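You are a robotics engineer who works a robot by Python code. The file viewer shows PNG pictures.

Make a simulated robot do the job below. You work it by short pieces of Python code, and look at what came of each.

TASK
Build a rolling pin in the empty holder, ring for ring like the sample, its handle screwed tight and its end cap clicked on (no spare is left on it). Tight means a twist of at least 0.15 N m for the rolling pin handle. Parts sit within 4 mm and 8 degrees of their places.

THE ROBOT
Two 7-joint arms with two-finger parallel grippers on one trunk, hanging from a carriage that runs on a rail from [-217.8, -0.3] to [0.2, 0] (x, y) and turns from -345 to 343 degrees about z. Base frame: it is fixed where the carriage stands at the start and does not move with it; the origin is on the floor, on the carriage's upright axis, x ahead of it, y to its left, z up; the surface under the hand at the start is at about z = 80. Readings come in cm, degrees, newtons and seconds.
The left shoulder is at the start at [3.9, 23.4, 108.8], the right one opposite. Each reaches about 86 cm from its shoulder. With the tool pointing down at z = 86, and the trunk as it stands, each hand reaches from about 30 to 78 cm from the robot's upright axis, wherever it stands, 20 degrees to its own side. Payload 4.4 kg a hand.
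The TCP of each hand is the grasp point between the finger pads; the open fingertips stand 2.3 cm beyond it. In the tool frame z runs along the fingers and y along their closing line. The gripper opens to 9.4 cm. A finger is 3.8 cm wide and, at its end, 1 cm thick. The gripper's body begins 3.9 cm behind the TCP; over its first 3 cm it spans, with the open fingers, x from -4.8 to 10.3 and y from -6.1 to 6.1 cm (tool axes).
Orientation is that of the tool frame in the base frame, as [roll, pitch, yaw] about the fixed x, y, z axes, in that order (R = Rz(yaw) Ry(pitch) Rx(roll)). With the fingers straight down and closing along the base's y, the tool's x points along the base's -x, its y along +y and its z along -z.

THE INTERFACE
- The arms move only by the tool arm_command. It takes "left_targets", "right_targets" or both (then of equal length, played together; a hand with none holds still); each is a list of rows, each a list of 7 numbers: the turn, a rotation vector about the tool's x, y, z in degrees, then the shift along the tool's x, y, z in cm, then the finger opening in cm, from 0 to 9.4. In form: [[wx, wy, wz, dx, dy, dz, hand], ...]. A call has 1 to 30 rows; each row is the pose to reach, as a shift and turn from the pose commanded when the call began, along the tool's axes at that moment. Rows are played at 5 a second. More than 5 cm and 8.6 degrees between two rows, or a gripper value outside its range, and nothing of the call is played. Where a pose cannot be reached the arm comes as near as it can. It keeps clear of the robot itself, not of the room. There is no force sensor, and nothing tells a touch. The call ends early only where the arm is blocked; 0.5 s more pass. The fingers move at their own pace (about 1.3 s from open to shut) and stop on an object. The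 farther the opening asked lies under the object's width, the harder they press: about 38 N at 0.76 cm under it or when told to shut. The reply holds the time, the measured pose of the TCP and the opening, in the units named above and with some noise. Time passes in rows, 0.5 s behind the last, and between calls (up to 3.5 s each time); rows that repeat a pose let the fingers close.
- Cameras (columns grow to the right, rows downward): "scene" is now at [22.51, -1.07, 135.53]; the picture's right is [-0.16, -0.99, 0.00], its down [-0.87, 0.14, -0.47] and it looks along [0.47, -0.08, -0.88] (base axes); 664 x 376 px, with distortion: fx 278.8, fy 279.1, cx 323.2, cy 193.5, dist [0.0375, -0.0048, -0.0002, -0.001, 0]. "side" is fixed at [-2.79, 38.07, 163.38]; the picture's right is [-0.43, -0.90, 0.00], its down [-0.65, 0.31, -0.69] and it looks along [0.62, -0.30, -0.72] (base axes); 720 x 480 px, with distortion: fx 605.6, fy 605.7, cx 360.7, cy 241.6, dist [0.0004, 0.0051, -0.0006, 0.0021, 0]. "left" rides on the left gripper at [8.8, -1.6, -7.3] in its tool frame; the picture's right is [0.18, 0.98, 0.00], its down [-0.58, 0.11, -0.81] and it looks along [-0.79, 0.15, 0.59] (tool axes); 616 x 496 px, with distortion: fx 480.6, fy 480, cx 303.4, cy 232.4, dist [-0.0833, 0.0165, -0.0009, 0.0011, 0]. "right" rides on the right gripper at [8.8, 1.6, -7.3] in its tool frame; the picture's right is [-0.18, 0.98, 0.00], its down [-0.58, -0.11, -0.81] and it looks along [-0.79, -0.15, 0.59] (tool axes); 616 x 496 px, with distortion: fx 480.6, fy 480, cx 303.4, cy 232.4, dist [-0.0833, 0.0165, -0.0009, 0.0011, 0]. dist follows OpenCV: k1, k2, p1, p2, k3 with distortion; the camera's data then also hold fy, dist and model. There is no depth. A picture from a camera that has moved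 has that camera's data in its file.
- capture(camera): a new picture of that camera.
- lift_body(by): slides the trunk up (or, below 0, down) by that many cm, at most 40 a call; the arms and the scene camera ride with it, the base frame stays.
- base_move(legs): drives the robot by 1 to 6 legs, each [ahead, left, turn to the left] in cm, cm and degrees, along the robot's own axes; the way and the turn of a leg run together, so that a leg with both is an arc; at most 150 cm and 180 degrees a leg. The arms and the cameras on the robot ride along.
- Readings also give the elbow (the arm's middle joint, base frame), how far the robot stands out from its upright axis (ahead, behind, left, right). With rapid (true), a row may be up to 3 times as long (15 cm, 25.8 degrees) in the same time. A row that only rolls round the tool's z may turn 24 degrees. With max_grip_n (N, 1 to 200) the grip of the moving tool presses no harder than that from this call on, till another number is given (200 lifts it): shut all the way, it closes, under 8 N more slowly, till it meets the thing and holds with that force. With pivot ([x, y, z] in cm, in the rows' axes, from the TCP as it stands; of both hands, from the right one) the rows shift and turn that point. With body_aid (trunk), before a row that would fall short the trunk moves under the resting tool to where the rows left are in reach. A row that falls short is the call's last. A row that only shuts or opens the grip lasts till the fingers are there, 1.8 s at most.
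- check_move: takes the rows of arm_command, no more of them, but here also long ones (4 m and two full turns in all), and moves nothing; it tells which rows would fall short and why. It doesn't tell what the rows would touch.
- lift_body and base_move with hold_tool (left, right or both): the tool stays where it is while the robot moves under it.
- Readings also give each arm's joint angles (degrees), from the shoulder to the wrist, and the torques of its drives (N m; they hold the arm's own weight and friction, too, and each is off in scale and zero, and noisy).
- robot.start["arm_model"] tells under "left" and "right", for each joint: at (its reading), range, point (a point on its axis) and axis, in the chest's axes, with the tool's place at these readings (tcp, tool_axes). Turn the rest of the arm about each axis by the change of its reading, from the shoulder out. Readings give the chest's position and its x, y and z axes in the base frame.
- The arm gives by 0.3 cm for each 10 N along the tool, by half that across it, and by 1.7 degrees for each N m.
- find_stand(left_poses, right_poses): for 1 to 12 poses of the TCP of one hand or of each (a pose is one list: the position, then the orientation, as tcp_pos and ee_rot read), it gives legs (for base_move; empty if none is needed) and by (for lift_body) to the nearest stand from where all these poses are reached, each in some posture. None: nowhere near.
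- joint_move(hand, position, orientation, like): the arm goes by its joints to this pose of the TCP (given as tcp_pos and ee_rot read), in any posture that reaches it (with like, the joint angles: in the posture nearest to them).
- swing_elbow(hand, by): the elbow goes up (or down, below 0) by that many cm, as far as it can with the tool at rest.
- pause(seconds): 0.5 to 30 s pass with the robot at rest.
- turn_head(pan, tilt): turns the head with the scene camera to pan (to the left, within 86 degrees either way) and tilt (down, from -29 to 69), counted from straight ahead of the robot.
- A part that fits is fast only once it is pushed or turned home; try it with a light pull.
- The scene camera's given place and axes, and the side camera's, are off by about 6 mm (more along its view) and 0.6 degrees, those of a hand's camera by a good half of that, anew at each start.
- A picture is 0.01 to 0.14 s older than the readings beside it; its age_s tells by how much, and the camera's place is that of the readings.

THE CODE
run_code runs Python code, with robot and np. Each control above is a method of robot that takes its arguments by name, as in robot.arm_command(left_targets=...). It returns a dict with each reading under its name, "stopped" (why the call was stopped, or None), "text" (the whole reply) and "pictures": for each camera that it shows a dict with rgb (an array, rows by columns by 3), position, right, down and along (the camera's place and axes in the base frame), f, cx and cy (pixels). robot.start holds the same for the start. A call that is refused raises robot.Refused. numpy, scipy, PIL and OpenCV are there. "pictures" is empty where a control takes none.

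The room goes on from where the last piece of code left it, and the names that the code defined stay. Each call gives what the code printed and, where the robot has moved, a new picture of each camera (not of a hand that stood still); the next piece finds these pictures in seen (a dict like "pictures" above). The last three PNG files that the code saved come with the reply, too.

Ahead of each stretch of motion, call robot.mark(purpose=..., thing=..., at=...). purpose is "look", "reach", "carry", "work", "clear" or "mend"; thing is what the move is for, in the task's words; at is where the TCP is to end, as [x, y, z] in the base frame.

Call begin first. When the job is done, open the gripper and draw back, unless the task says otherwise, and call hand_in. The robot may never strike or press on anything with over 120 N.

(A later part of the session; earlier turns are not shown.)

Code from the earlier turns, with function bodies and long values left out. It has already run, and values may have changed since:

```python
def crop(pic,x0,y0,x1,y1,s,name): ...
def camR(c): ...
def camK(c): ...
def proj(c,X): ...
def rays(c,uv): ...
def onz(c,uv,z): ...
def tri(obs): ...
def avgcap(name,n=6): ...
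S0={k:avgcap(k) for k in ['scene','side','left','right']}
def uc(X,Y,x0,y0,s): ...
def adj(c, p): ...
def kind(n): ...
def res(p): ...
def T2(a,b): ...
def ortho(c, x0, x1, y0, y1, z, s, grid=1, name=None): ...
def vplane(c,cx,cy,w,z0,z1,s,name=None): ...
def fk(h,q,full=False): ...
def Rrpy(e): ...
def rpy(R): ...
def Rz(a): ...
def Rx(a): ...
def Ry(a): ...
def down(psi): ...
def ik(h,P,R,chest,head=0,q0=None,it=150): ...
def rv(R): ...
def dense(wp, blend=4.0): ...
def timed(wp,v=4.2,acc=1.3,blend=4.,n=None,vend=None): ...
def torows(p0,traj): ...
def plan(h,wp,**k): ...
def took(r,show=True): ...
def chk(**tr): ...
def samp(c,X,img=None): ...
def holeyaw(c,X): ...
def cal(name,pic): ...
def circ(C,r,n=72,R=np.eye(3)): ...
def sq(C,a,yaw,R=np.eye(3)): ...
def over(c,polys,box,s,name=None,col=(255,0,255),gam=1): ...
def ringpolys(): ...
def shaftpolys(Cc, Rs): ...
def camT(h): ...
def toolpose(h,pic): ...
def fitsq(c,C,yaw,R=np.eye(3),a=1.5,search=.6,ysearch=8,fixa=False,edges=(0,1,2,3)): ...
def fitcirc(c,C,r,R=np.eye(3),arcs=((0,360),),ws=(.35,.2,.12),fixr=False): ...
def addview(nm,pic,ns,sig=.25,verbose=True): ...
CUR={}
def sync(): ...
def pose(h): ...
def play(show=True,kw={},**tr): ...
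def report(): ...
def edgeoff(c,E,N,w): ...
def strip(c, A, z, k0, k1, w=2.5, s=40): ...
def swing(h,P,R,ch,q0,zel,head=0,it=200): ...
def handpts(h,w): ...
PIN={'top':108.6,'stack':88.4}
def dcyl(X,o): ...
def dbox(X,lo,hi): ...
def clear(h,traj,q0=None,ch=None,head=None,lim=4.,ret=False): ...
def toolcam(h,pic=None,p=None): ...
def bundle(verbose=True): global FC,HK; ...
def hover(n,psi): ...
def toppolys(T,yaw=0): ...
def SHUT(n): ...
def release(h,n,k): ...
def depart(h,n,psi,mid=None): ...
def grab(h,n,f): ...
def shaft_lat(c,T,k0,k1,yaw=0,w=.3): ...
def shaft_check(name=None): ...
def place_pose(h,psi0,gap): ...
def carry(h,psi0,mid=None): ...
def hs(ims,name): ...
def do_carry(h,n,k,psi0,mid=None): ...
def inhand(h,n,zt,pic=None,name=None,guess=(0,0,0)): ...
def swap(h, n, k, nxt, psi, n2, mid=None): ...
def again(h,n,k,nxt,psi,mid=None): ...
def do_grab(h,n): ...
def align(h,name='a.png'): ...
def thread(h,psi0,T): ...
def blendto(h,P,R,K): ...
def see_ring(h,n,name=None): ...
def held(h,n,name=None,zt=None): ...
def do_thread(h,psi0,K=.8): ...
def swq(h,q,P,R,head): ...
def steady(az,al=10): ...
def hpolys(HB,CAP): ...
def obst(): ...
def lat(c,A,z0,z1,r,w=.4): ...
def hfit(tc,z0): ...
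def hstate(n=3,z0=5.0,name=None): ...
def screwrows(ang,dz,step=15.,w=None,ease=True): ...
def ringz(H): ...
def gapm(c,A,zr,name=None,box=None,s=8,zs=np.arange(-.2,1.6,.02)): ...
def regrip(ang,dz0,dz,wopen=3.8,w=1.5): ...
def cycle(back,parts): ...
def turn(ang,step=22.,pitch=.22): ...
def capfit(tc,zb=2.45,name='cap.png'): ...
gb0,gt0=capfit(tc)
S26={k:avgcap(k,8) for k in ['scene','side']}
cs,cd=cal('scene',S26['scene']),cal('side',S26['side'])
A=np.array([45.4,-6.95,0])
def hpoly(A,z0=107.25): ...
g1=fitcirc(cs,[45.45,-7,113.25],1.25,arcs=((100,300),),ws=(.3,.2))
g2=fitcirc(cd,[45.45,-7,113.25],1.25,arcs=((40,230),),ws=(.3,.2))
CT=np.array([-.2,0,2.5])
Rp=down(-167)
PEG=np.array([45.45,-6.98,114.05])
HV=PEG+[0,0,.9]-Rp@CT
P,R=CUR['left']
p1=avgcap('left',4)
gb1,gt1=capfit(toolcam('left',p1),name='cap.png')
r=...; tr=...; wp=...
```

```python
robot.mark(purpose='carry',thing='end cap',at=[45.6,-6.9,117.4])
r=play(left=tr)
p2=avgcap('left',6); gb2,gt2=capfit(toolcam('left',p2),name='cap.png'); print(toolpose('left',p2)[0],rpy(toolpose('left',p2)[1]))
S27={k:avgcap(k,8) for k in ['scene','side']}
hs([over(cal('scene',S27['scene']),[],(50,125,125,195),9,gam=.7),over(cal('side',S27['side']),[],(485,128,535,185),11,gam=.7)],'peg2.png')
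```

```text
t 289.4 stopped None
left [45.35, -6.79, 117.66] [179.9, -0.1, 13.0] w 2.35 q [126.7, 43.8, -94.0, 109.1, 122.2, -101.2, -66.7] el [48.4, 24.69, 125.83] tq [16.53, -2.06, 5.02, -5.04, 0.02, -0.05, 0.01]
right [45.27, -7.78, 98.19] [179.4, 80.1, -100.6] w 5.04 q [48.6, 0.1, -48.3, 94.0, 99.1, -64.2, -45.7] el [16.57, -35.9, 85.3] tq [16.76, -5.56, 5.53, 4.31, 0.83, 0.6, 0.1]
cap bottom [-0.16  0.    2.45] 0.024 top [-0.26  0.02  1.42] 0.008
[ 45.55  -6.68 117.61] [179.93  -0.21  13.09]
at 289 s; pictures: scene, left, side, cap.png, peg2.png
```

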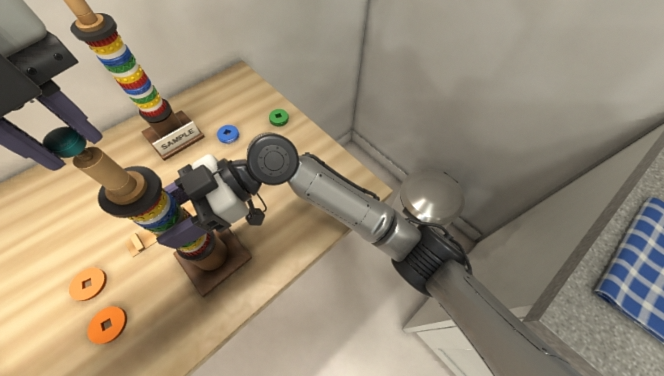

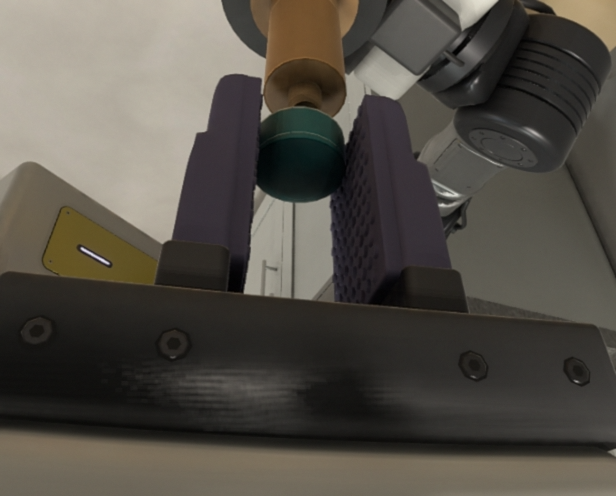

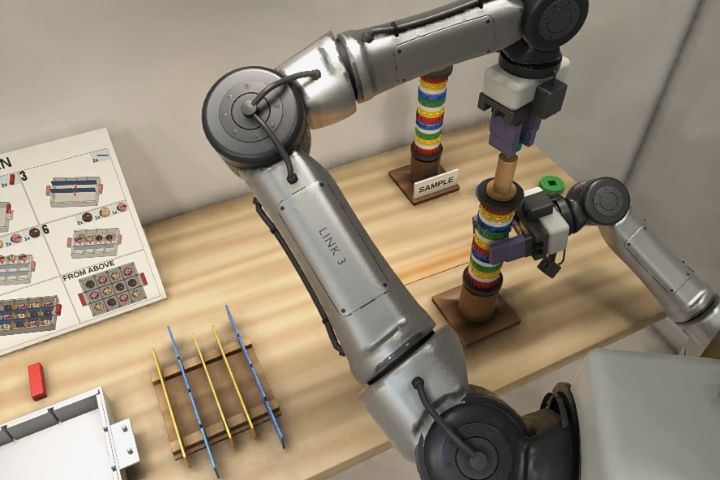

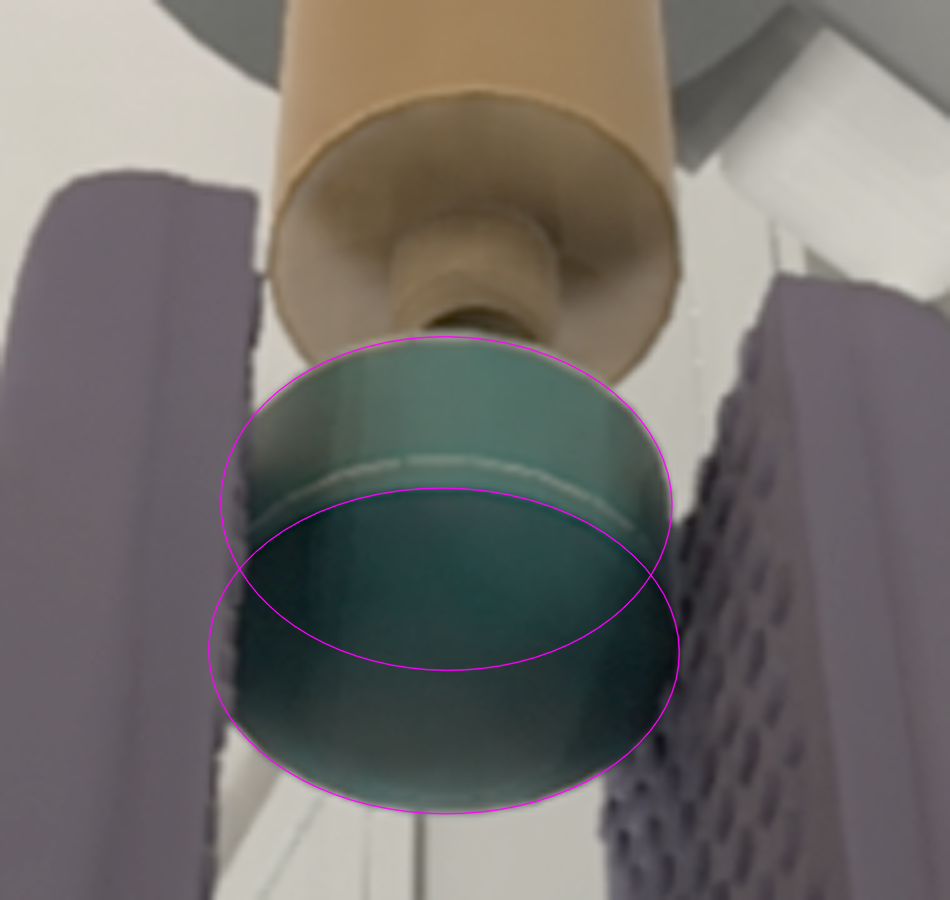

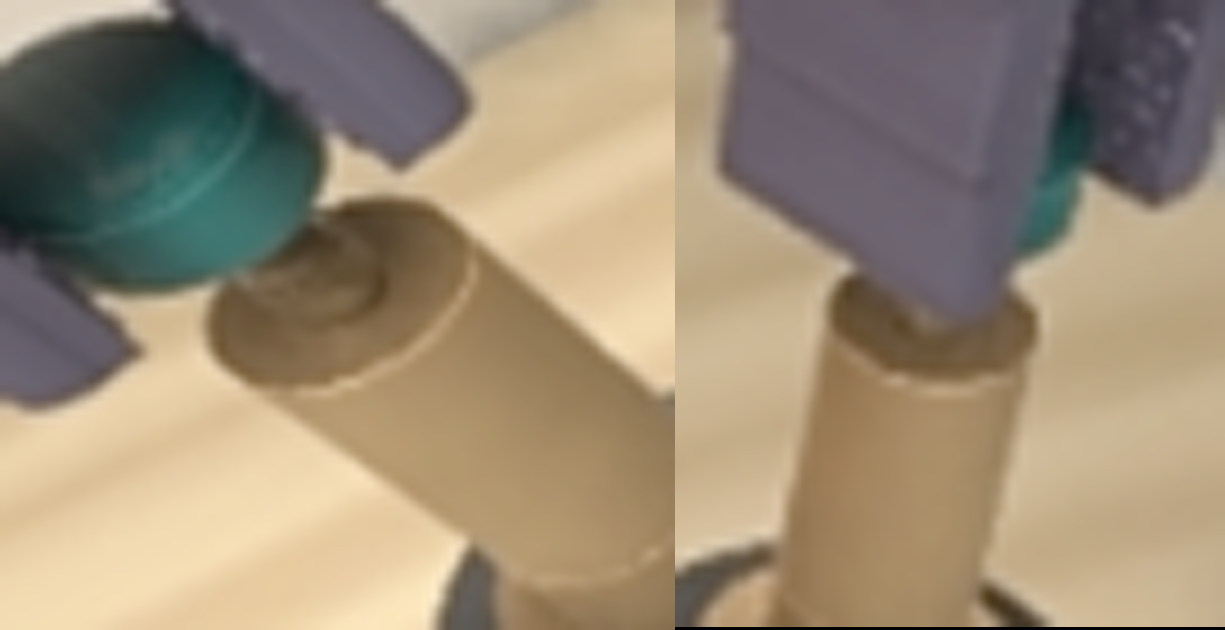

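```python
def capoff(p,S,dzs=(1.6,2.0),capz=2.47,name='off.png',zt=113.22):
    tc=toolcam('left',p); P,R=toolpose('left',p); cs=cal('scene',S['scene'])
    gb=fitcirc(tc,[-.2,0,capz],1.25,arcs=((-55,-25),(15,45)),ws=(.15,.1,.08),fixr=True)
    gh=fitcirc(cs,[45.5,-7,zt],1.25,arcs=((80,310),),ws=(.3,.2,.15),fixr=True)
    out=[]
    for dz in dzs:
        g=fitcirc(tc,[-.2-.8*(dz-np.mean(dzs)),.13,capz+dz],1.25,arcs=((-100,85),),ws=(.3,.12,.08),fixr=True)
        gc=fitcirc(cs,[45.45-1.25*(dz-np.mean(dzs)),-6.9-.28*(dz-np.mean(dzs)),zt+dz],1.25,arcs=((140,250),),ws=(.3,.2,.15),fixr=True)
        o1=g['C']-gb['C']; o2=R.T@(gh['C']-gc['C']); out.append((dz,o1,o2)); print(dz,'hand: handle-cap',o1,round(g['rms'],3),'scene:',o2,round(gc['rms'],3),round(gh['rms'],3))
    (d0,a0,b0),(d1,a1,b1)=out; u=(b0[0]-a0[0])/((a1[0]-a0[0])-(b1[0]-b0[0])); a=a0+u*(a1-a0); b=b0+u*(b1-b0); print('solution',a,b)
    if name: hs([over(tc,[circ(gb['C'],1.25),circ(g['C'],1.25)],(230,30,380,200),4,gam=.7),over(cs,[circ(gh['C'],1.25),circ(gc['C'],1.25)],(40,118,115,185),9,gam=.7)],name)
    return a,b,gb
a,b,gb=capoff(p2,S27)
tc=toolcam('left',p2)
for z in (4.1,4.3,4.5):
    g=fitcirc(tc,[-.2,.13,z],1.25,arcs=((-130,120),),ws=(.3,.12,.08)); print(g['C'],g['r'].round(3),g['rms'].round(3))
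```

```text
1.6 hand: handle-cap [0.42 0.07 1.6 ] 0.018 scene: [-0.15  0.15  1.6 ] 0.043 0.051
2.0 hand: handle-cap [0.16 0.13 2.  ] 0.015 scene: [0.35 0.14 2.  ] 0.039 0.051
solution [0.23 0.12 1.9 ] [0.23 0.15 1.9 ]
[0.07 0.04 4.1 ] 1.237 0.042
[0.08 0.11 4.3 ] 1.247 0.017
[-0.07  0.13  4.5 ] 1.269 0.016
at 289 s; pictures: off.png
```

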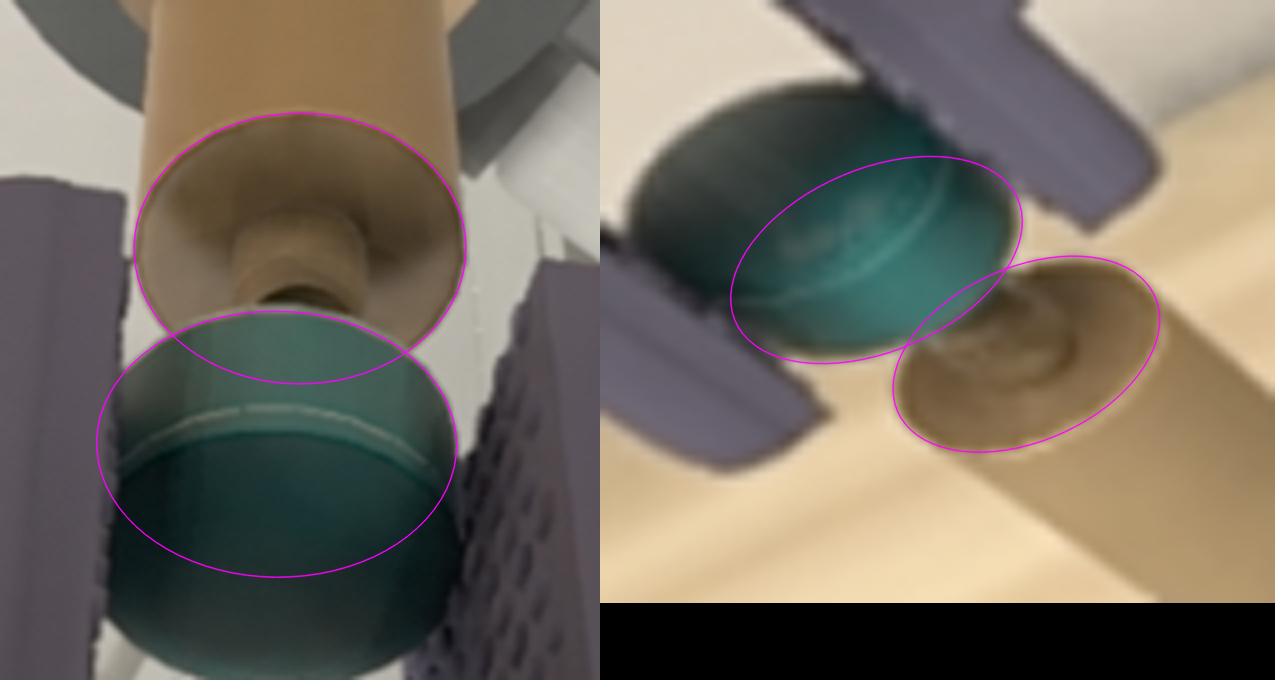

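```python
P,R=CUR['left']; T=P+R@np.array([.22,.12,.85])
robot.mark(purpose='carry',thing='end cap',at=[round(float(v),1) for v in T])
r=play(left=[(P+R@np.array([.12,.07,.3]),R,1.6),(P+R@np.array([.2,.11,.65]),R,1.6),(T,R,1.6)])
p3=avgcap('left',6); S28={k:avgcap(k,8) for k in ['scene','side']}
a,b,gb=capoff(p3,S28,dzs=(.9,1.2)); print(toolpose('left',p3)[0],CUR['left'][0])
```

```text
t 290.3 stopped None
left [45.77, -6.75, 116.72] [179.9, 0.0, 13.0] w 2.35 q [125.8, 44.2, -94.2, 109.7, 121.3, -100.6, -66.8] el [48.63, 25.09, 125.32] tq [16.38, -1.66, 4.97, -4.67, 0.04, -0.07, 0.14]
right [45.27, -7.78, 98.19] [179.3, 80.1, -100.6] w 5.04 q [48.6, 0.1, -48.3, 94.0, 99.1, -64.2, -45.7] el [16.57, -35.9, 85.3] tq [16.7, -5.94, 5.51, 4.23, 0.81, 0.58, 0.13]
0.9 hand: handle-cap [0.   0.07 0.9 ] 0.017 scene: [-0.05  0.12  0.9 ] 0.05 0.044
1.2 hand: handle-cap [-0.21  0.11  1.2 ] 0.016 scene: [0.32 0.13 1.2 ] 0.052 0.044
solution [-0.02  0.07  0.93] [-0.02  0.12  0.93]
[ 45.84  -6.65 116.78] [ 45.89  -7.   116.6 ]
at 290 s; pictures: scene, left, side, off.png
```

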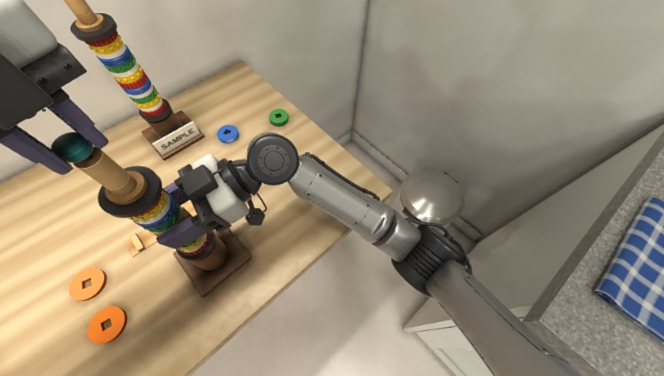

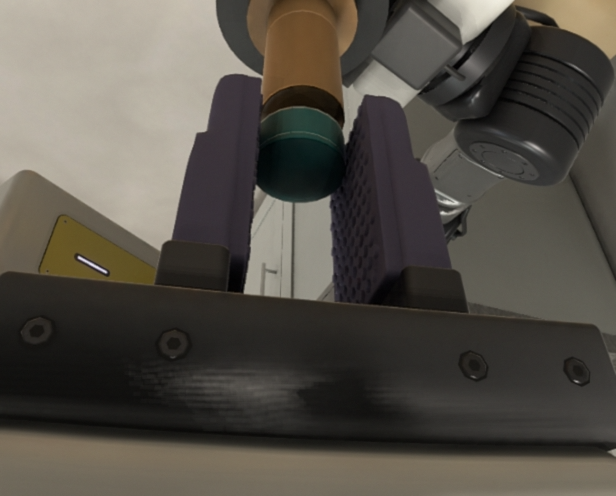

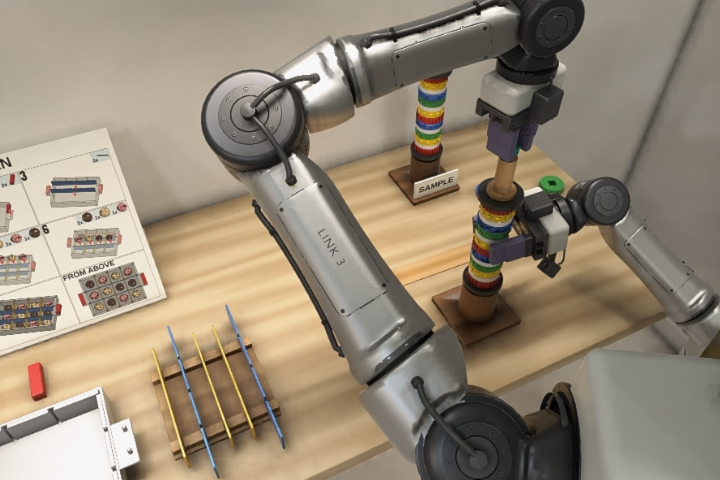

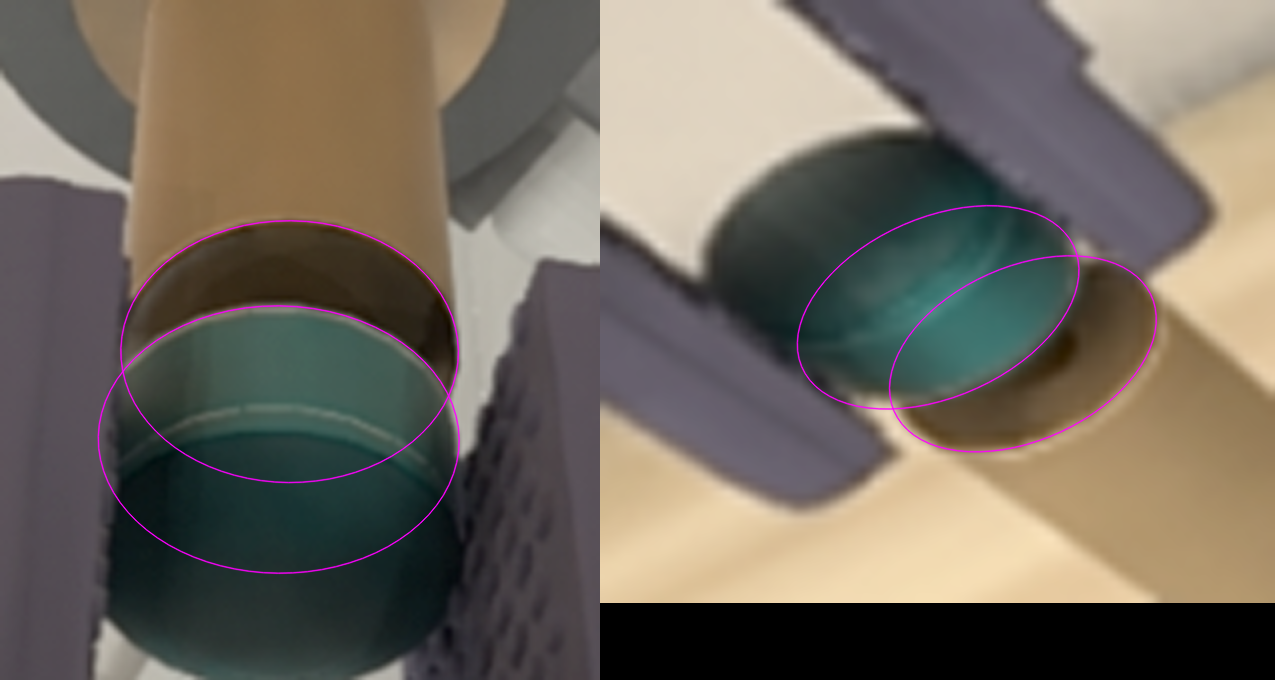

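```python
P,R=CUR['left']; T=P+R@np.array([0,.08,.7])
robot.mark(purpose='carry',thing='end cap',at=[round(float(v),1) for v in T])
r=play(left=[(P+R@np.array([0,.06,.15]),R,1.6),(P+R@np.array([0,.08,.42]),R,1.6),(T,R,1.6)])
p4=avgcap('left',6); S29={k:avgcap(k,8) for k in ['scene','side']}
gb4,gt4=capfit(toolcam('left',p4),name='cap.png'); print(toolpose('left',p4)[0],CUR['left'][0])
hs([over(cal('scene',S29['scene']),[],(50,125,125,195),9,gam=.7),over(cal('side',S29['side']),[],(485,128,535,185),11,gam=.7)],'peg2.png')
```

```text
t 291.2 stopped None
left [45.74, -6.76, 116.03] [179.9, 0.0, 13.1] w 2.35 q [125.1, 44.4, -94.4, 110.4, 120.6, -99.9, -66.5] el [49.19, 24.91, 125.2] tq [16.66, -1.31, 5.41, -3.94, -0.06, -0.07, 0.12]
right [45.29, -7.78, 98.2] [179.0, 80.0, -101.0] w 5.04 q [48.6, 0.1, -48.3, 94.0, 99.1, -64.2, -45.6] el [16.57, -35.9, 85.3] tq [16.45, -6.41, 5.39, 4.26, 0.72, 0.49, -0.05]
cap bottom [-0.1  -0.03  2.45] 0.018 top [-0.26  0.02  1.42] 0.007
[ 45.75  -6.93 116.11] [ 45.9   -7.08 115.9 ]
at 291 s; pictures: scene, left, side, cap.png, peg2.png
```

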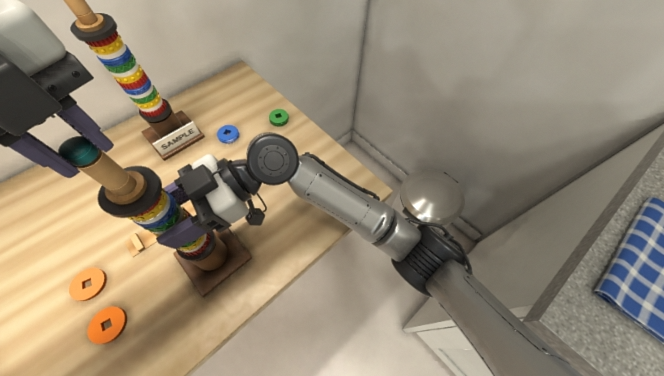

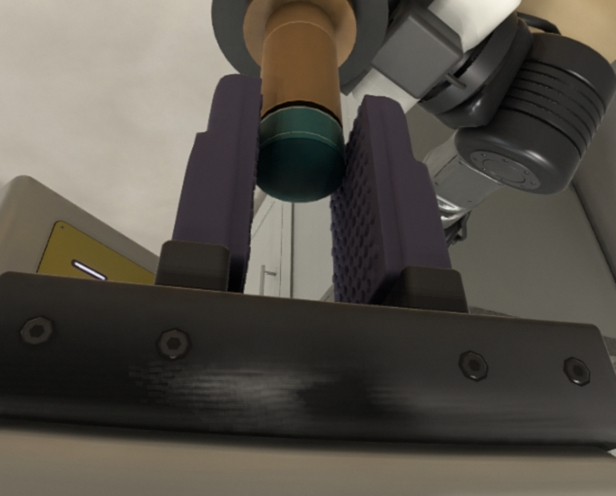

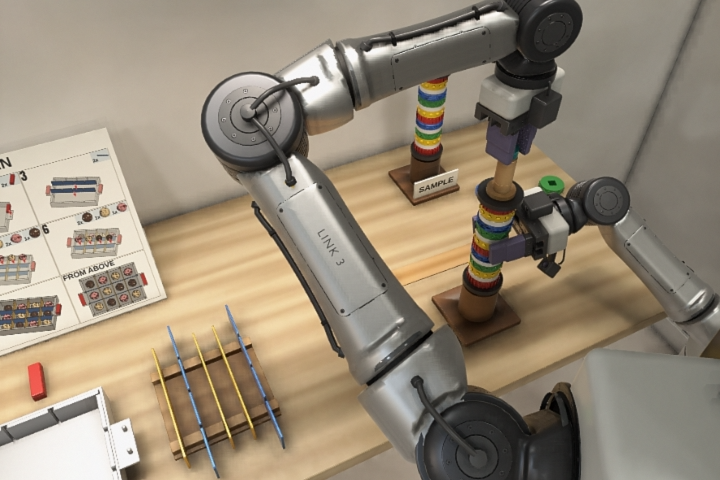

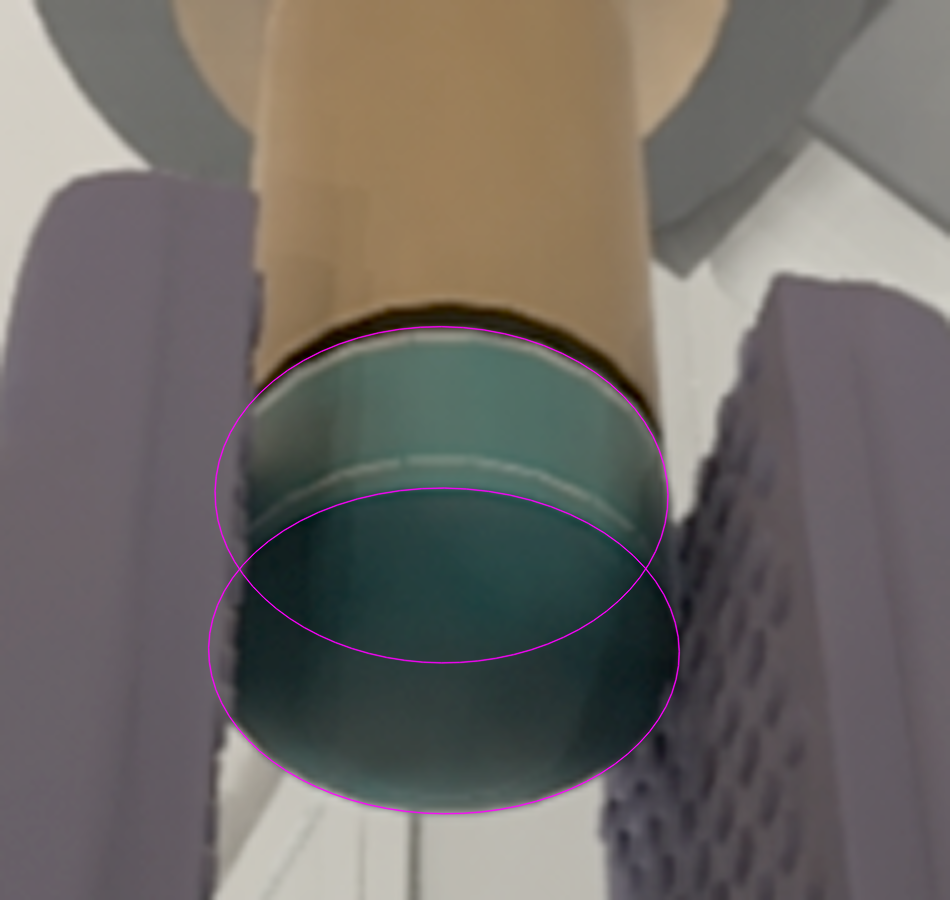

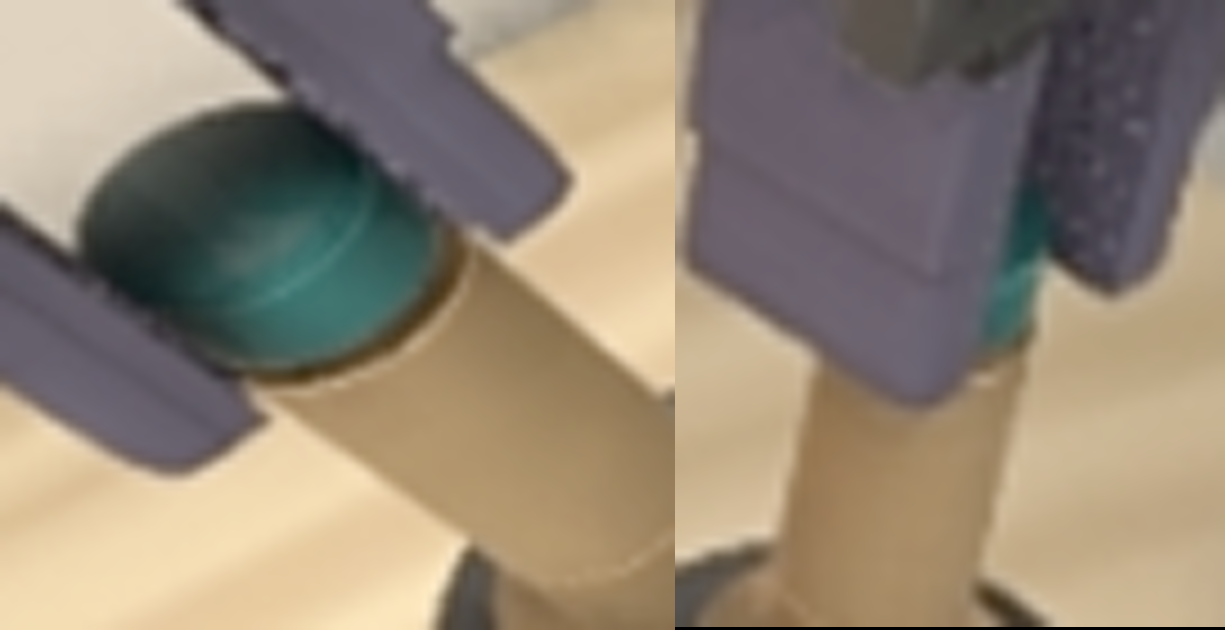

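```python
P,R=CUR['left']; P_on=P.copy()
robot.mark(purpose='work',thing='end cap',at=[45.8,-7.0,115.8])
r=play(left=[(P+[0,0,-d],R,1.6) for d in (.2,.45,.7,.9,1.0)])
def caplook():
    p=avgcap('left',6); S={k:avgcap(k,8) for k in ['scene','side']}
    capfit(toolcam('left',p),name=None); print(toolpose('left',p)[0],CUR['left'][0])
    over(toolcam('left',p),[],(210,40,400,220),5,'cap.png',gam=.6)
    hs([over(cal('scene',S['scene']),[],(50,125,125,195),9,gam=.7),over(cal('side',S['side']),[],(485,128,535,185),11,gam=.7)],'peg2.png')
    return p,S
p5,S30=caplook()
```

```text
t 292.5 stopped None
left [45.67, -6.84, 115.74] [179.8, 0.0, 13.0] w 2.35 q [124.7, 44.5, -94.2, 110.9, 120.4, -99.6, -66.1] el [48.98, 24.84, 124.73] tq [8.98, -2.89, 0.34, -1.85, -0.14, -0.12, 0.16]
right [45.28, -7.79, 98.19] [179.2, 80.1, -100.8] w 5.04 q [48.5, 0.2, -48.3, 94.1, 99.1, -64.2, -45.7] el [16.57, -35.9, 85.3] tq [16.28, -5.94, 6.1, 3.75, 0.47, 0.76, -0.02]
cap bottom [-0.19 -0.    2.45] 0.008 top [-0.28  0.02  1.42] 0.006
[ 45.86  -6.92 115.69] [ 45.9   -7.08 114.9 ]
at 293 s; pictures: scene, side, cap.png, peg2.png
```

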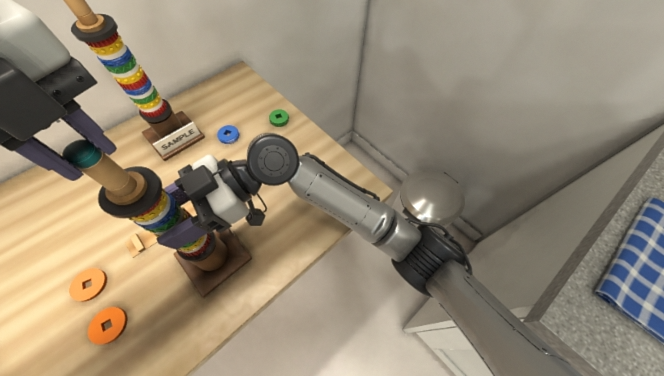

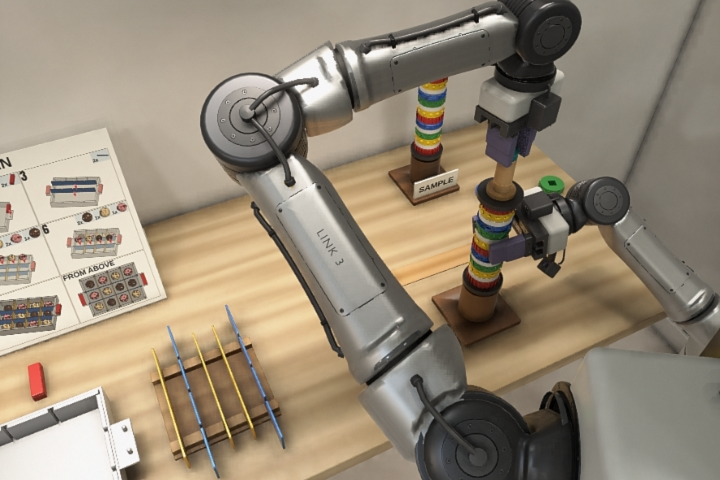

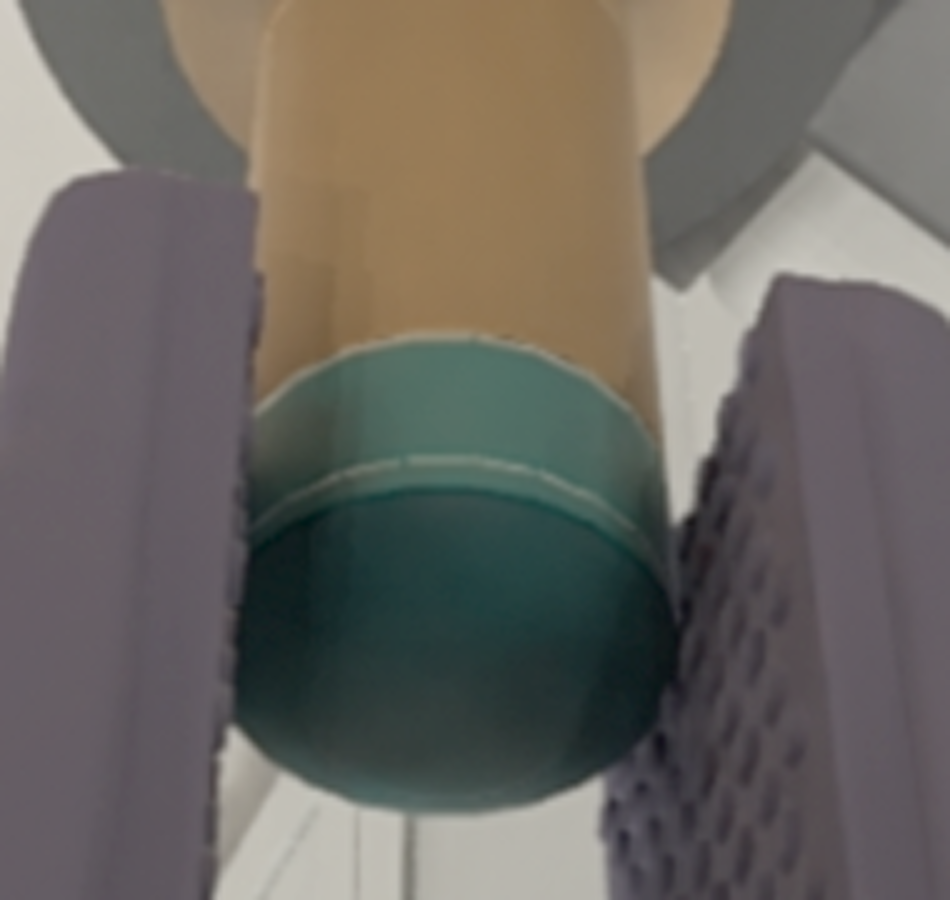

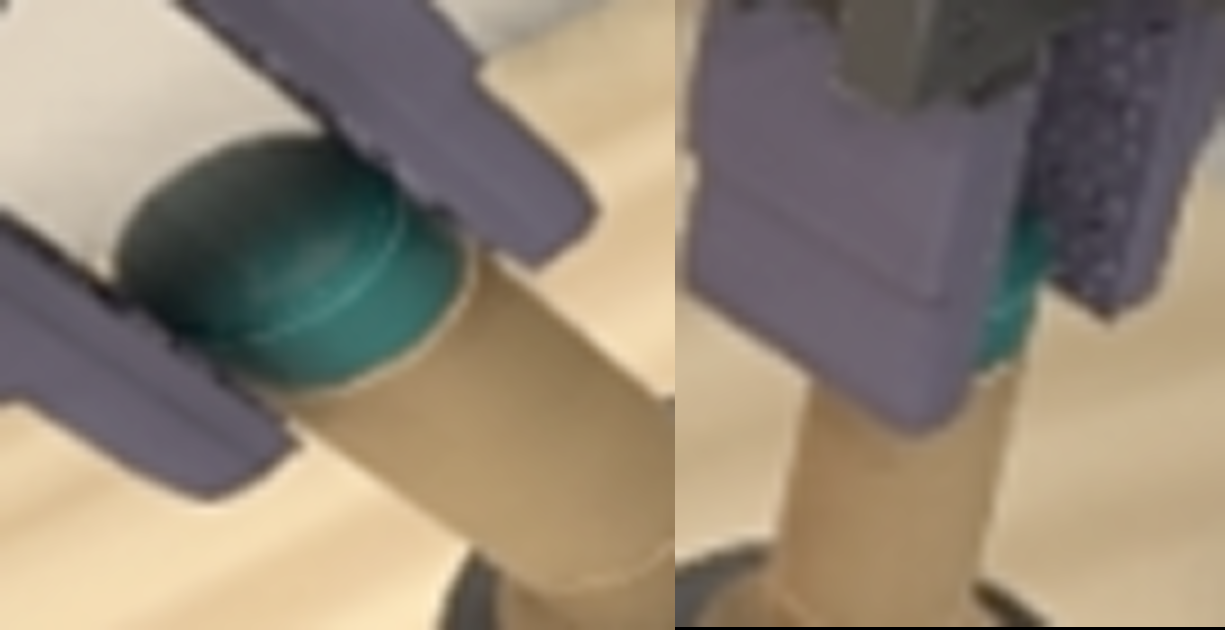

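```python
P,R=CUR['left']
robot.mark(purpose='work',thing='end cap',at=[45.8,-7.0,115.9])
r=play(left=[(np.r_[P[:2],z],R,1.6) for z in (115.25,115.6,115.75,115.85)])
p6,S31=caplook()
```

```text
t 293.4 stopped None
left [45.71, -6.9, 115.73] [179.9, 0.2, 13.1] w 2.35 q [124.6, 44.5, -94.0, 110.7, 120.5, -99.9, -66.3] el [49.05, 24.81, 124.72] tq [17.54, -2.67, 6.32, -5.16, -0.23, -0.16, 0.01]
right [45.29, -7.76, 98.2] [178.9, 79.9, -101.1] w 5.04 q [48.7, 0.1, -48.3, 94.0, 99.0, -64.2, -45.5] el [16.69, -36.19, 85.48] tq [16.2, -6.05, 5.75, 4.17, 0.94, 0.59, -0.03]
cap bottom [-0.19 -0.    2.45] 0.008 top [-0.28  0.02  1.42] 0.007
[ 45.76  -6.79 115.75] [ 45.9   -7.08 115.85]
at 293 s; pictures: scene, side, cap.png, peg2.png
```

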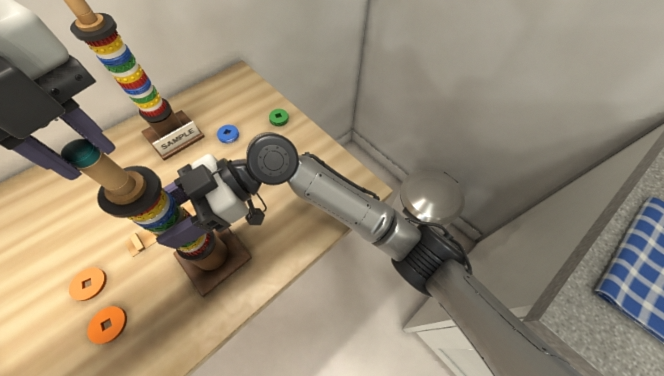

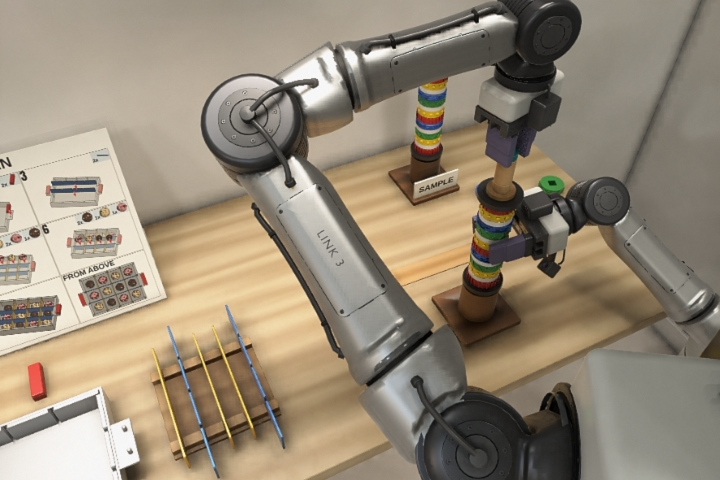

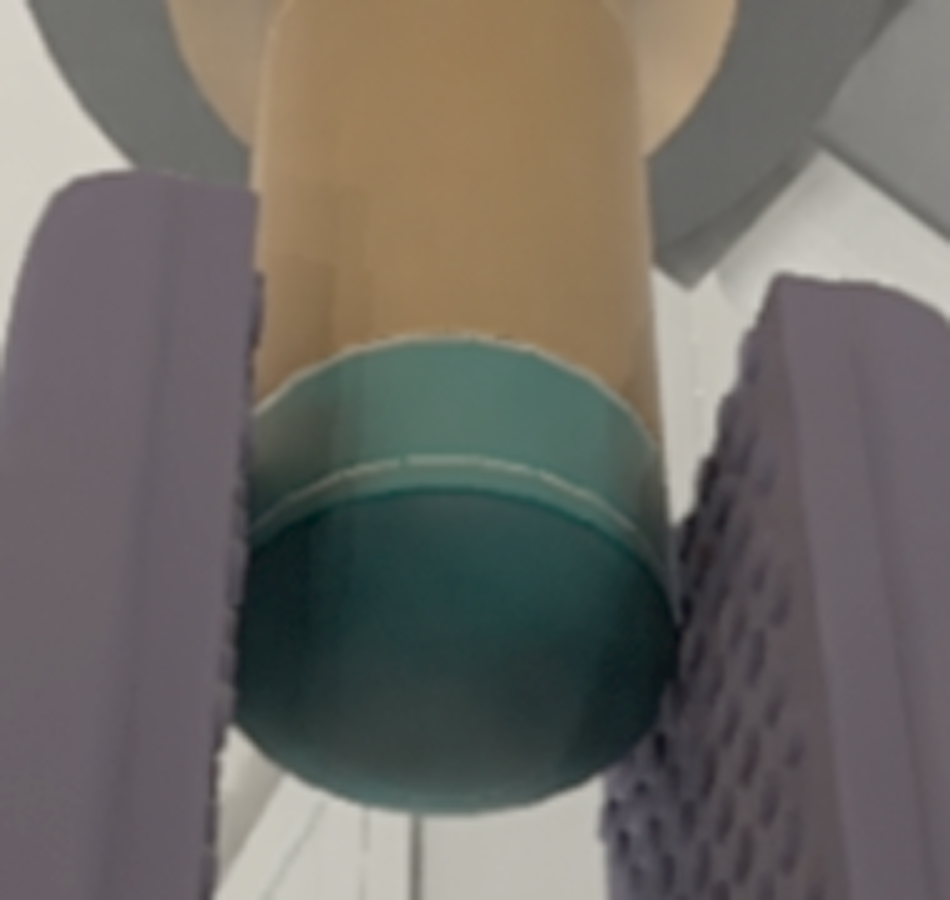

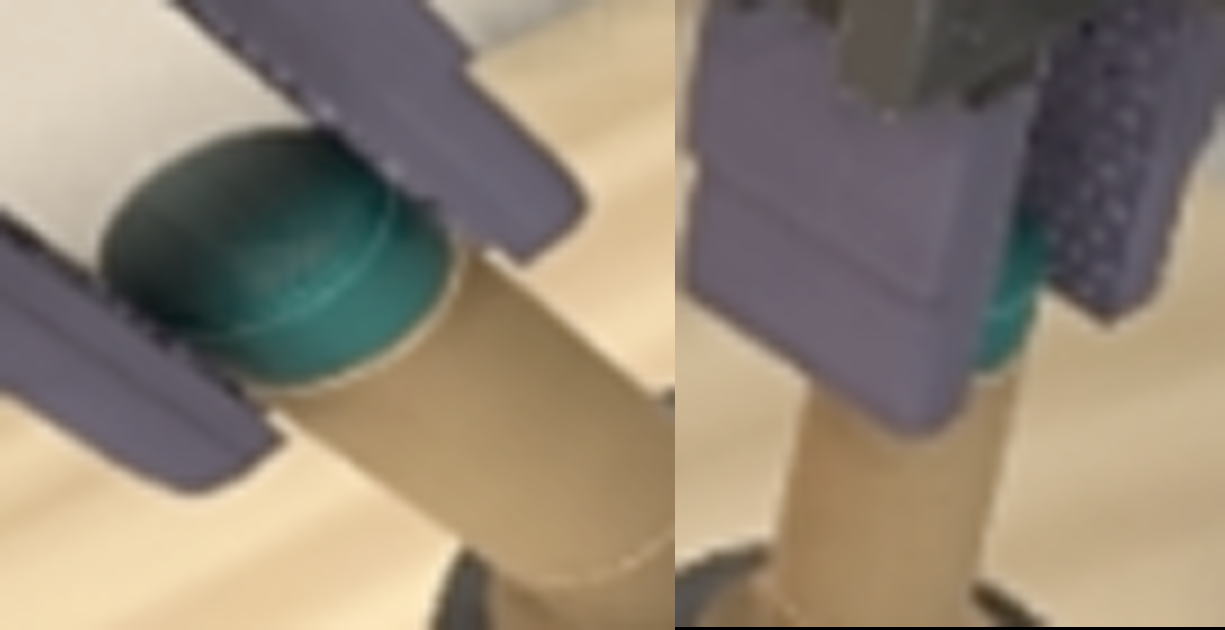

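```python
P,R=CUR['left']
robot.mark(purpose='work',thing='end cap',at=[45.8,-7.0,116.0])
r=play(left=[(np.r_[P[:2],z],R,1.6) for z in (115.95,116.03)])
p7,S32=caplook()
```

```text
t 294.1 stopped None
left [45.68, -6.91, 115.87] [-179.9, 0.1, 13.0] w 2.35 q [124.5, 44.3, -94.0, 110.4, 120.5, -100.1, -66.3] el [48.9, 24.5, 124.78] tq [20.49, -2.14, 7.39, -5.91, -0.28, -0.04, 0.15]
right [45.25, -7.79, 98.32] [178.8, 80.1, -101.4] w 5.04 q [48.6, 0.1, -48.2, 94.0, 99.1, -64.2, -45.5] el [16.69, -36.19, 85.48] tq [15.18, -5.43, 4.77, 4.42, 0.86, 0.24, -0.09]
cap bottom [-0.19 -0.    2.45] 0.008 top [-0.28  0.02  1.42] 0.008
[ 45.77  -6.9  115.82] [ 45.9   -7.08 116.03]
at 294 s; pictures: scene, side, cap.png, peg2.png
```

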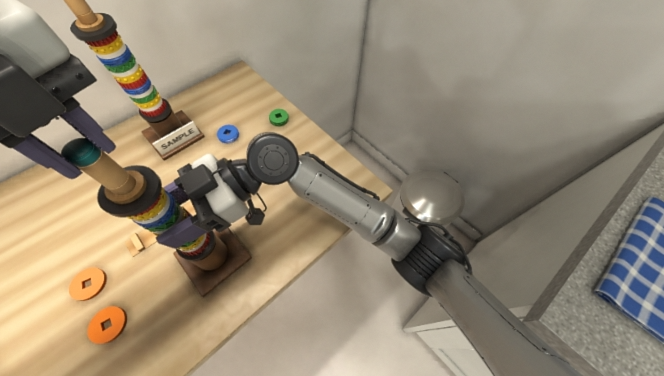

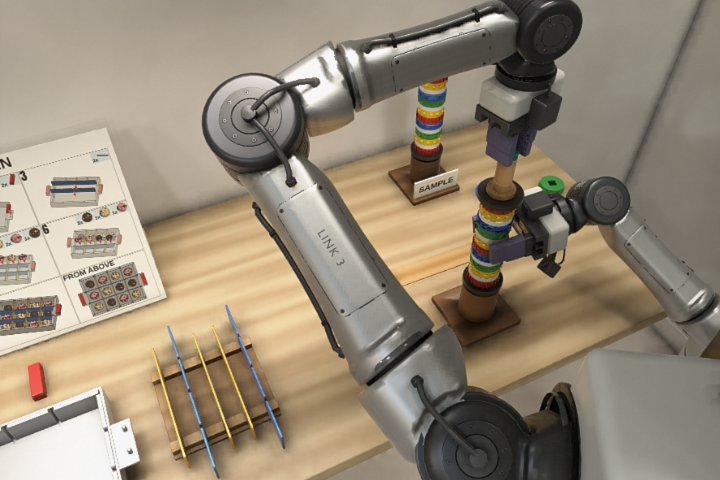

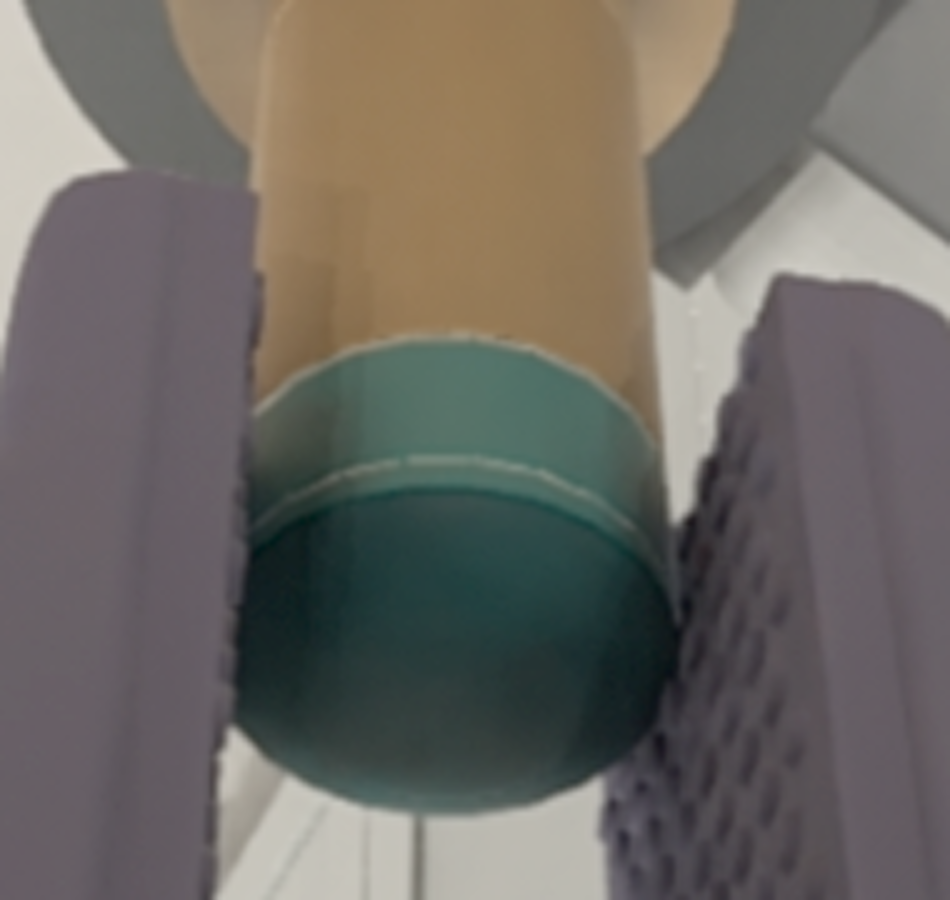

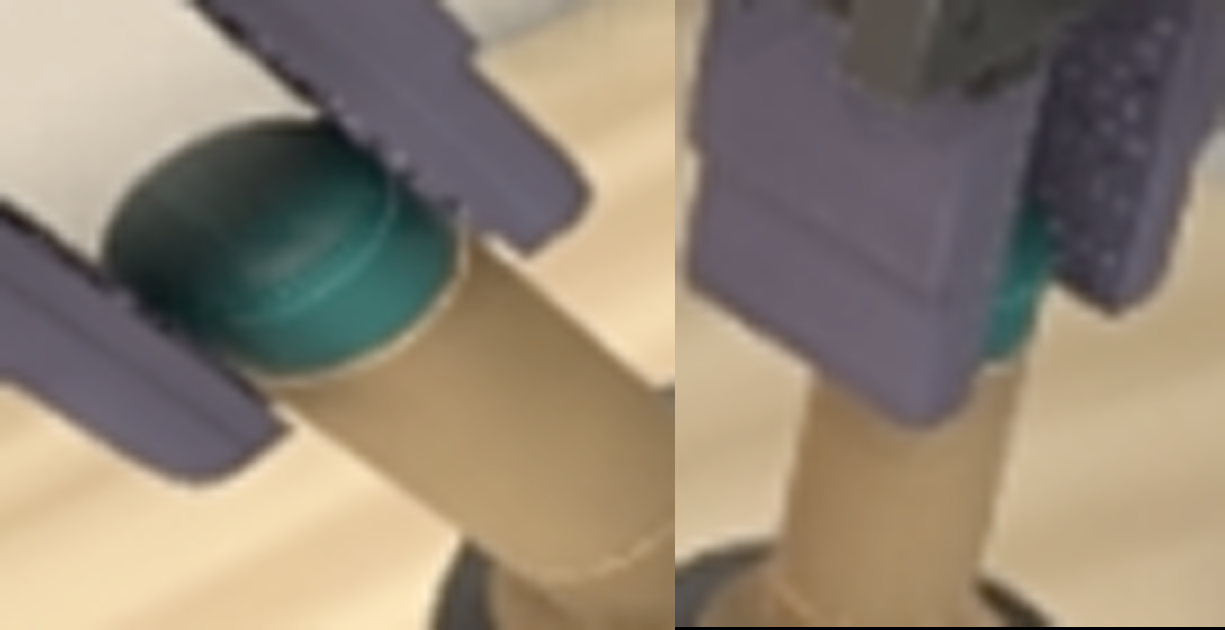

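```python
PIN['top']=114.6
PL,RL=CUR['left']; PR,RR=CUR['right']; PN=np.r_[PL[:2],115.6]
back=-Rz(80)@np.array([1.,0,0])
tl=[(PN,RL,1.6),(PN,RL,5.0)]+timed([(PN,RL,5.0),(PN+[0,0,6],RL,5.0),(PN+[0,14,7],RL,5.0)],v=3.5,acc=1.1,blend=3.)
trr=timed([(PR,RR,7.2),(PR+back*13+[0,0,1.5],RR,7.2)],v=3.,acc=.9,n=len(tl)-2)
trr=[(PR,RR,4.5),(PR,RR,7.2)]+trr
print(len(tl),len(trr)); clear('left',tl); clear('right',trr); ck=chk(left=tl,right=trr)
```

```text
11 11
left 11 rows; near: {('fing', 'shaft'): (-0.8, 0)} | ik err 0.02 margin 0 end q [ 134.   60.  -90.  113.  128. -115.  -73.] el [ 45.23  35.71 123.3 ]
right 11 rows; near: {('fing', 'shaft'): (0.9, 0), ('fing', 'stack'): (-1.0, 0), ('body', 'shaft'): (2.5, 0), ('body', 'stack'): (0.6, 0)} | ik err 0.0 margin 23 end q [ 49.  12. -39.  95. 110. -74. -50.] el [ 12.48 -42.63  86.08]
every row is in reach
at 294 s; pictures: scene, side
```

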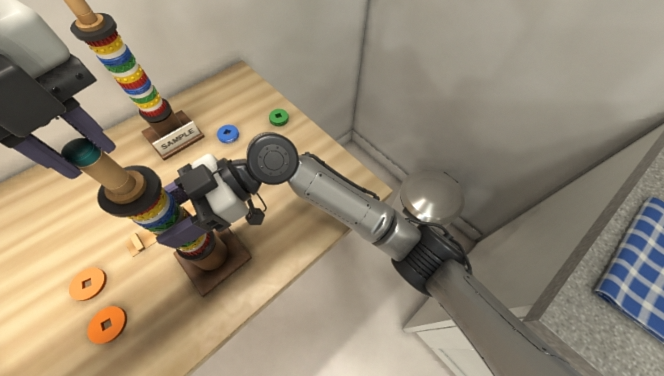

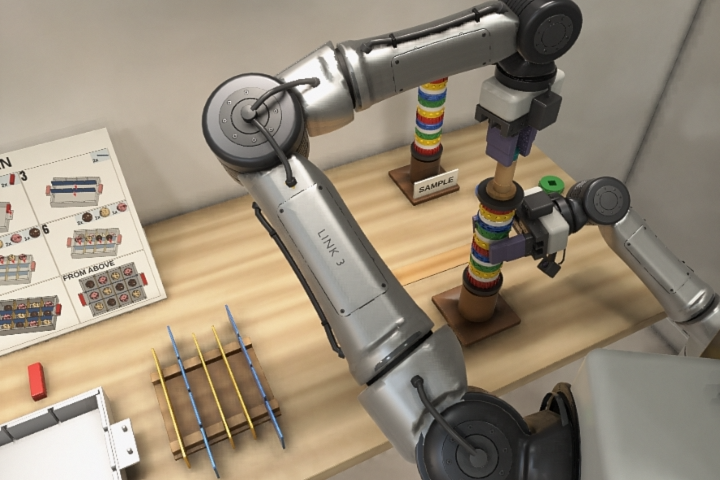

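```python
tl=[(PN,RL,1.6),(PN,RL,5.0)]+timed([(PN,RL,5.0),(PN+[0,0,5],RL,5.0),(PN+[6,14,5.5],RL,5.0)],v=3.5,acc=1.1,blend=2.5)
trr=[(PR,RR,4.5),(PR,RR,7.2)]+timed([(PR,RR,7.2),(PR+back*13+[0,0,1.5],RR,7.2)],v=3.,acc=.9,n=len(tl)-2)
clear('left',tl); ck=chk(left=tl,right=trr); print([p[0] for p in tl])
assert 'every row is in reach' in ck
robot.mark(purpose='clear',thing='rolling pin',at=[round(float(v),1) for v in tl[-1][0]])
r=play(left=tl,right=trr)
S33={k:avgcap(k,8) for k in ['scene','side','right','left']}
cd=cal('side',S33['side']); cd0=cal('side',S0['side'])
hs([over(cd,[],(425,135,555,355),4,gam=.8),over(cd0,[],(380,10,480,215),4,gam=.8)],'fin.png')
over(cal('scene',S33['scene']),[],(50,0,290,305),3,'fin2.png',gam=.8)
```

```text
left 11 rows; near: {('fing', 'shaft'): (-0.8, 0)} | ik err 0.05 margin 0 end q [ 130.   61.  -93.  106.  120. -115.  -83.] el [ 46.06  35.28 122.1 ]
every row is in reach
[array([ 45.9 ,  -7.08, 115.6 ]), array([ 45.9 ,  -7.08, 115.6 ]), array([ 45.9 ,  -7.08, 116.25]), array([ 45.9 ,  -7.08, 117.85]), array([ 46.23,  -6.33, 120.17]), array([ 47.46,  -3.46, 120.73]), array([ 48.74,  -0.46, 120.84]), array([ 50.01,   2.5 , 120.94]), array([ 51.02,   4.85, 121.03]), array([ 51.65,   6.32, 121.08]), array([ 51.9 ,   6.92, 121.1 ])]
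t 297.9 stopped None
left [51.82, 7.01, 121.17] [179.6, -0.4, 13.0] w 4.96 q [137.5, 60.7, -101.3, 106.3, 121.4, -111.9, -84.9] el [45.23, 36.16, 123.32] tq [12.41, -7.61, 5.33, -4.54, 0.07, 0.04, 0.19]
right [42.8, -20.79, 99.66] [178.9, 80.1, -101.1] w 7.23 q [49.4, 12.2, -39.5, 95.3, 110.7, -73.6, -50.1] el [12.04, -42.83, 86.06] tq [16.62, -0.1, 5.77, 4.33, 1.29, 0.49, 0.12]
at 298 s; pictures: scene, right, left, side, fin.png, fin2.png
```

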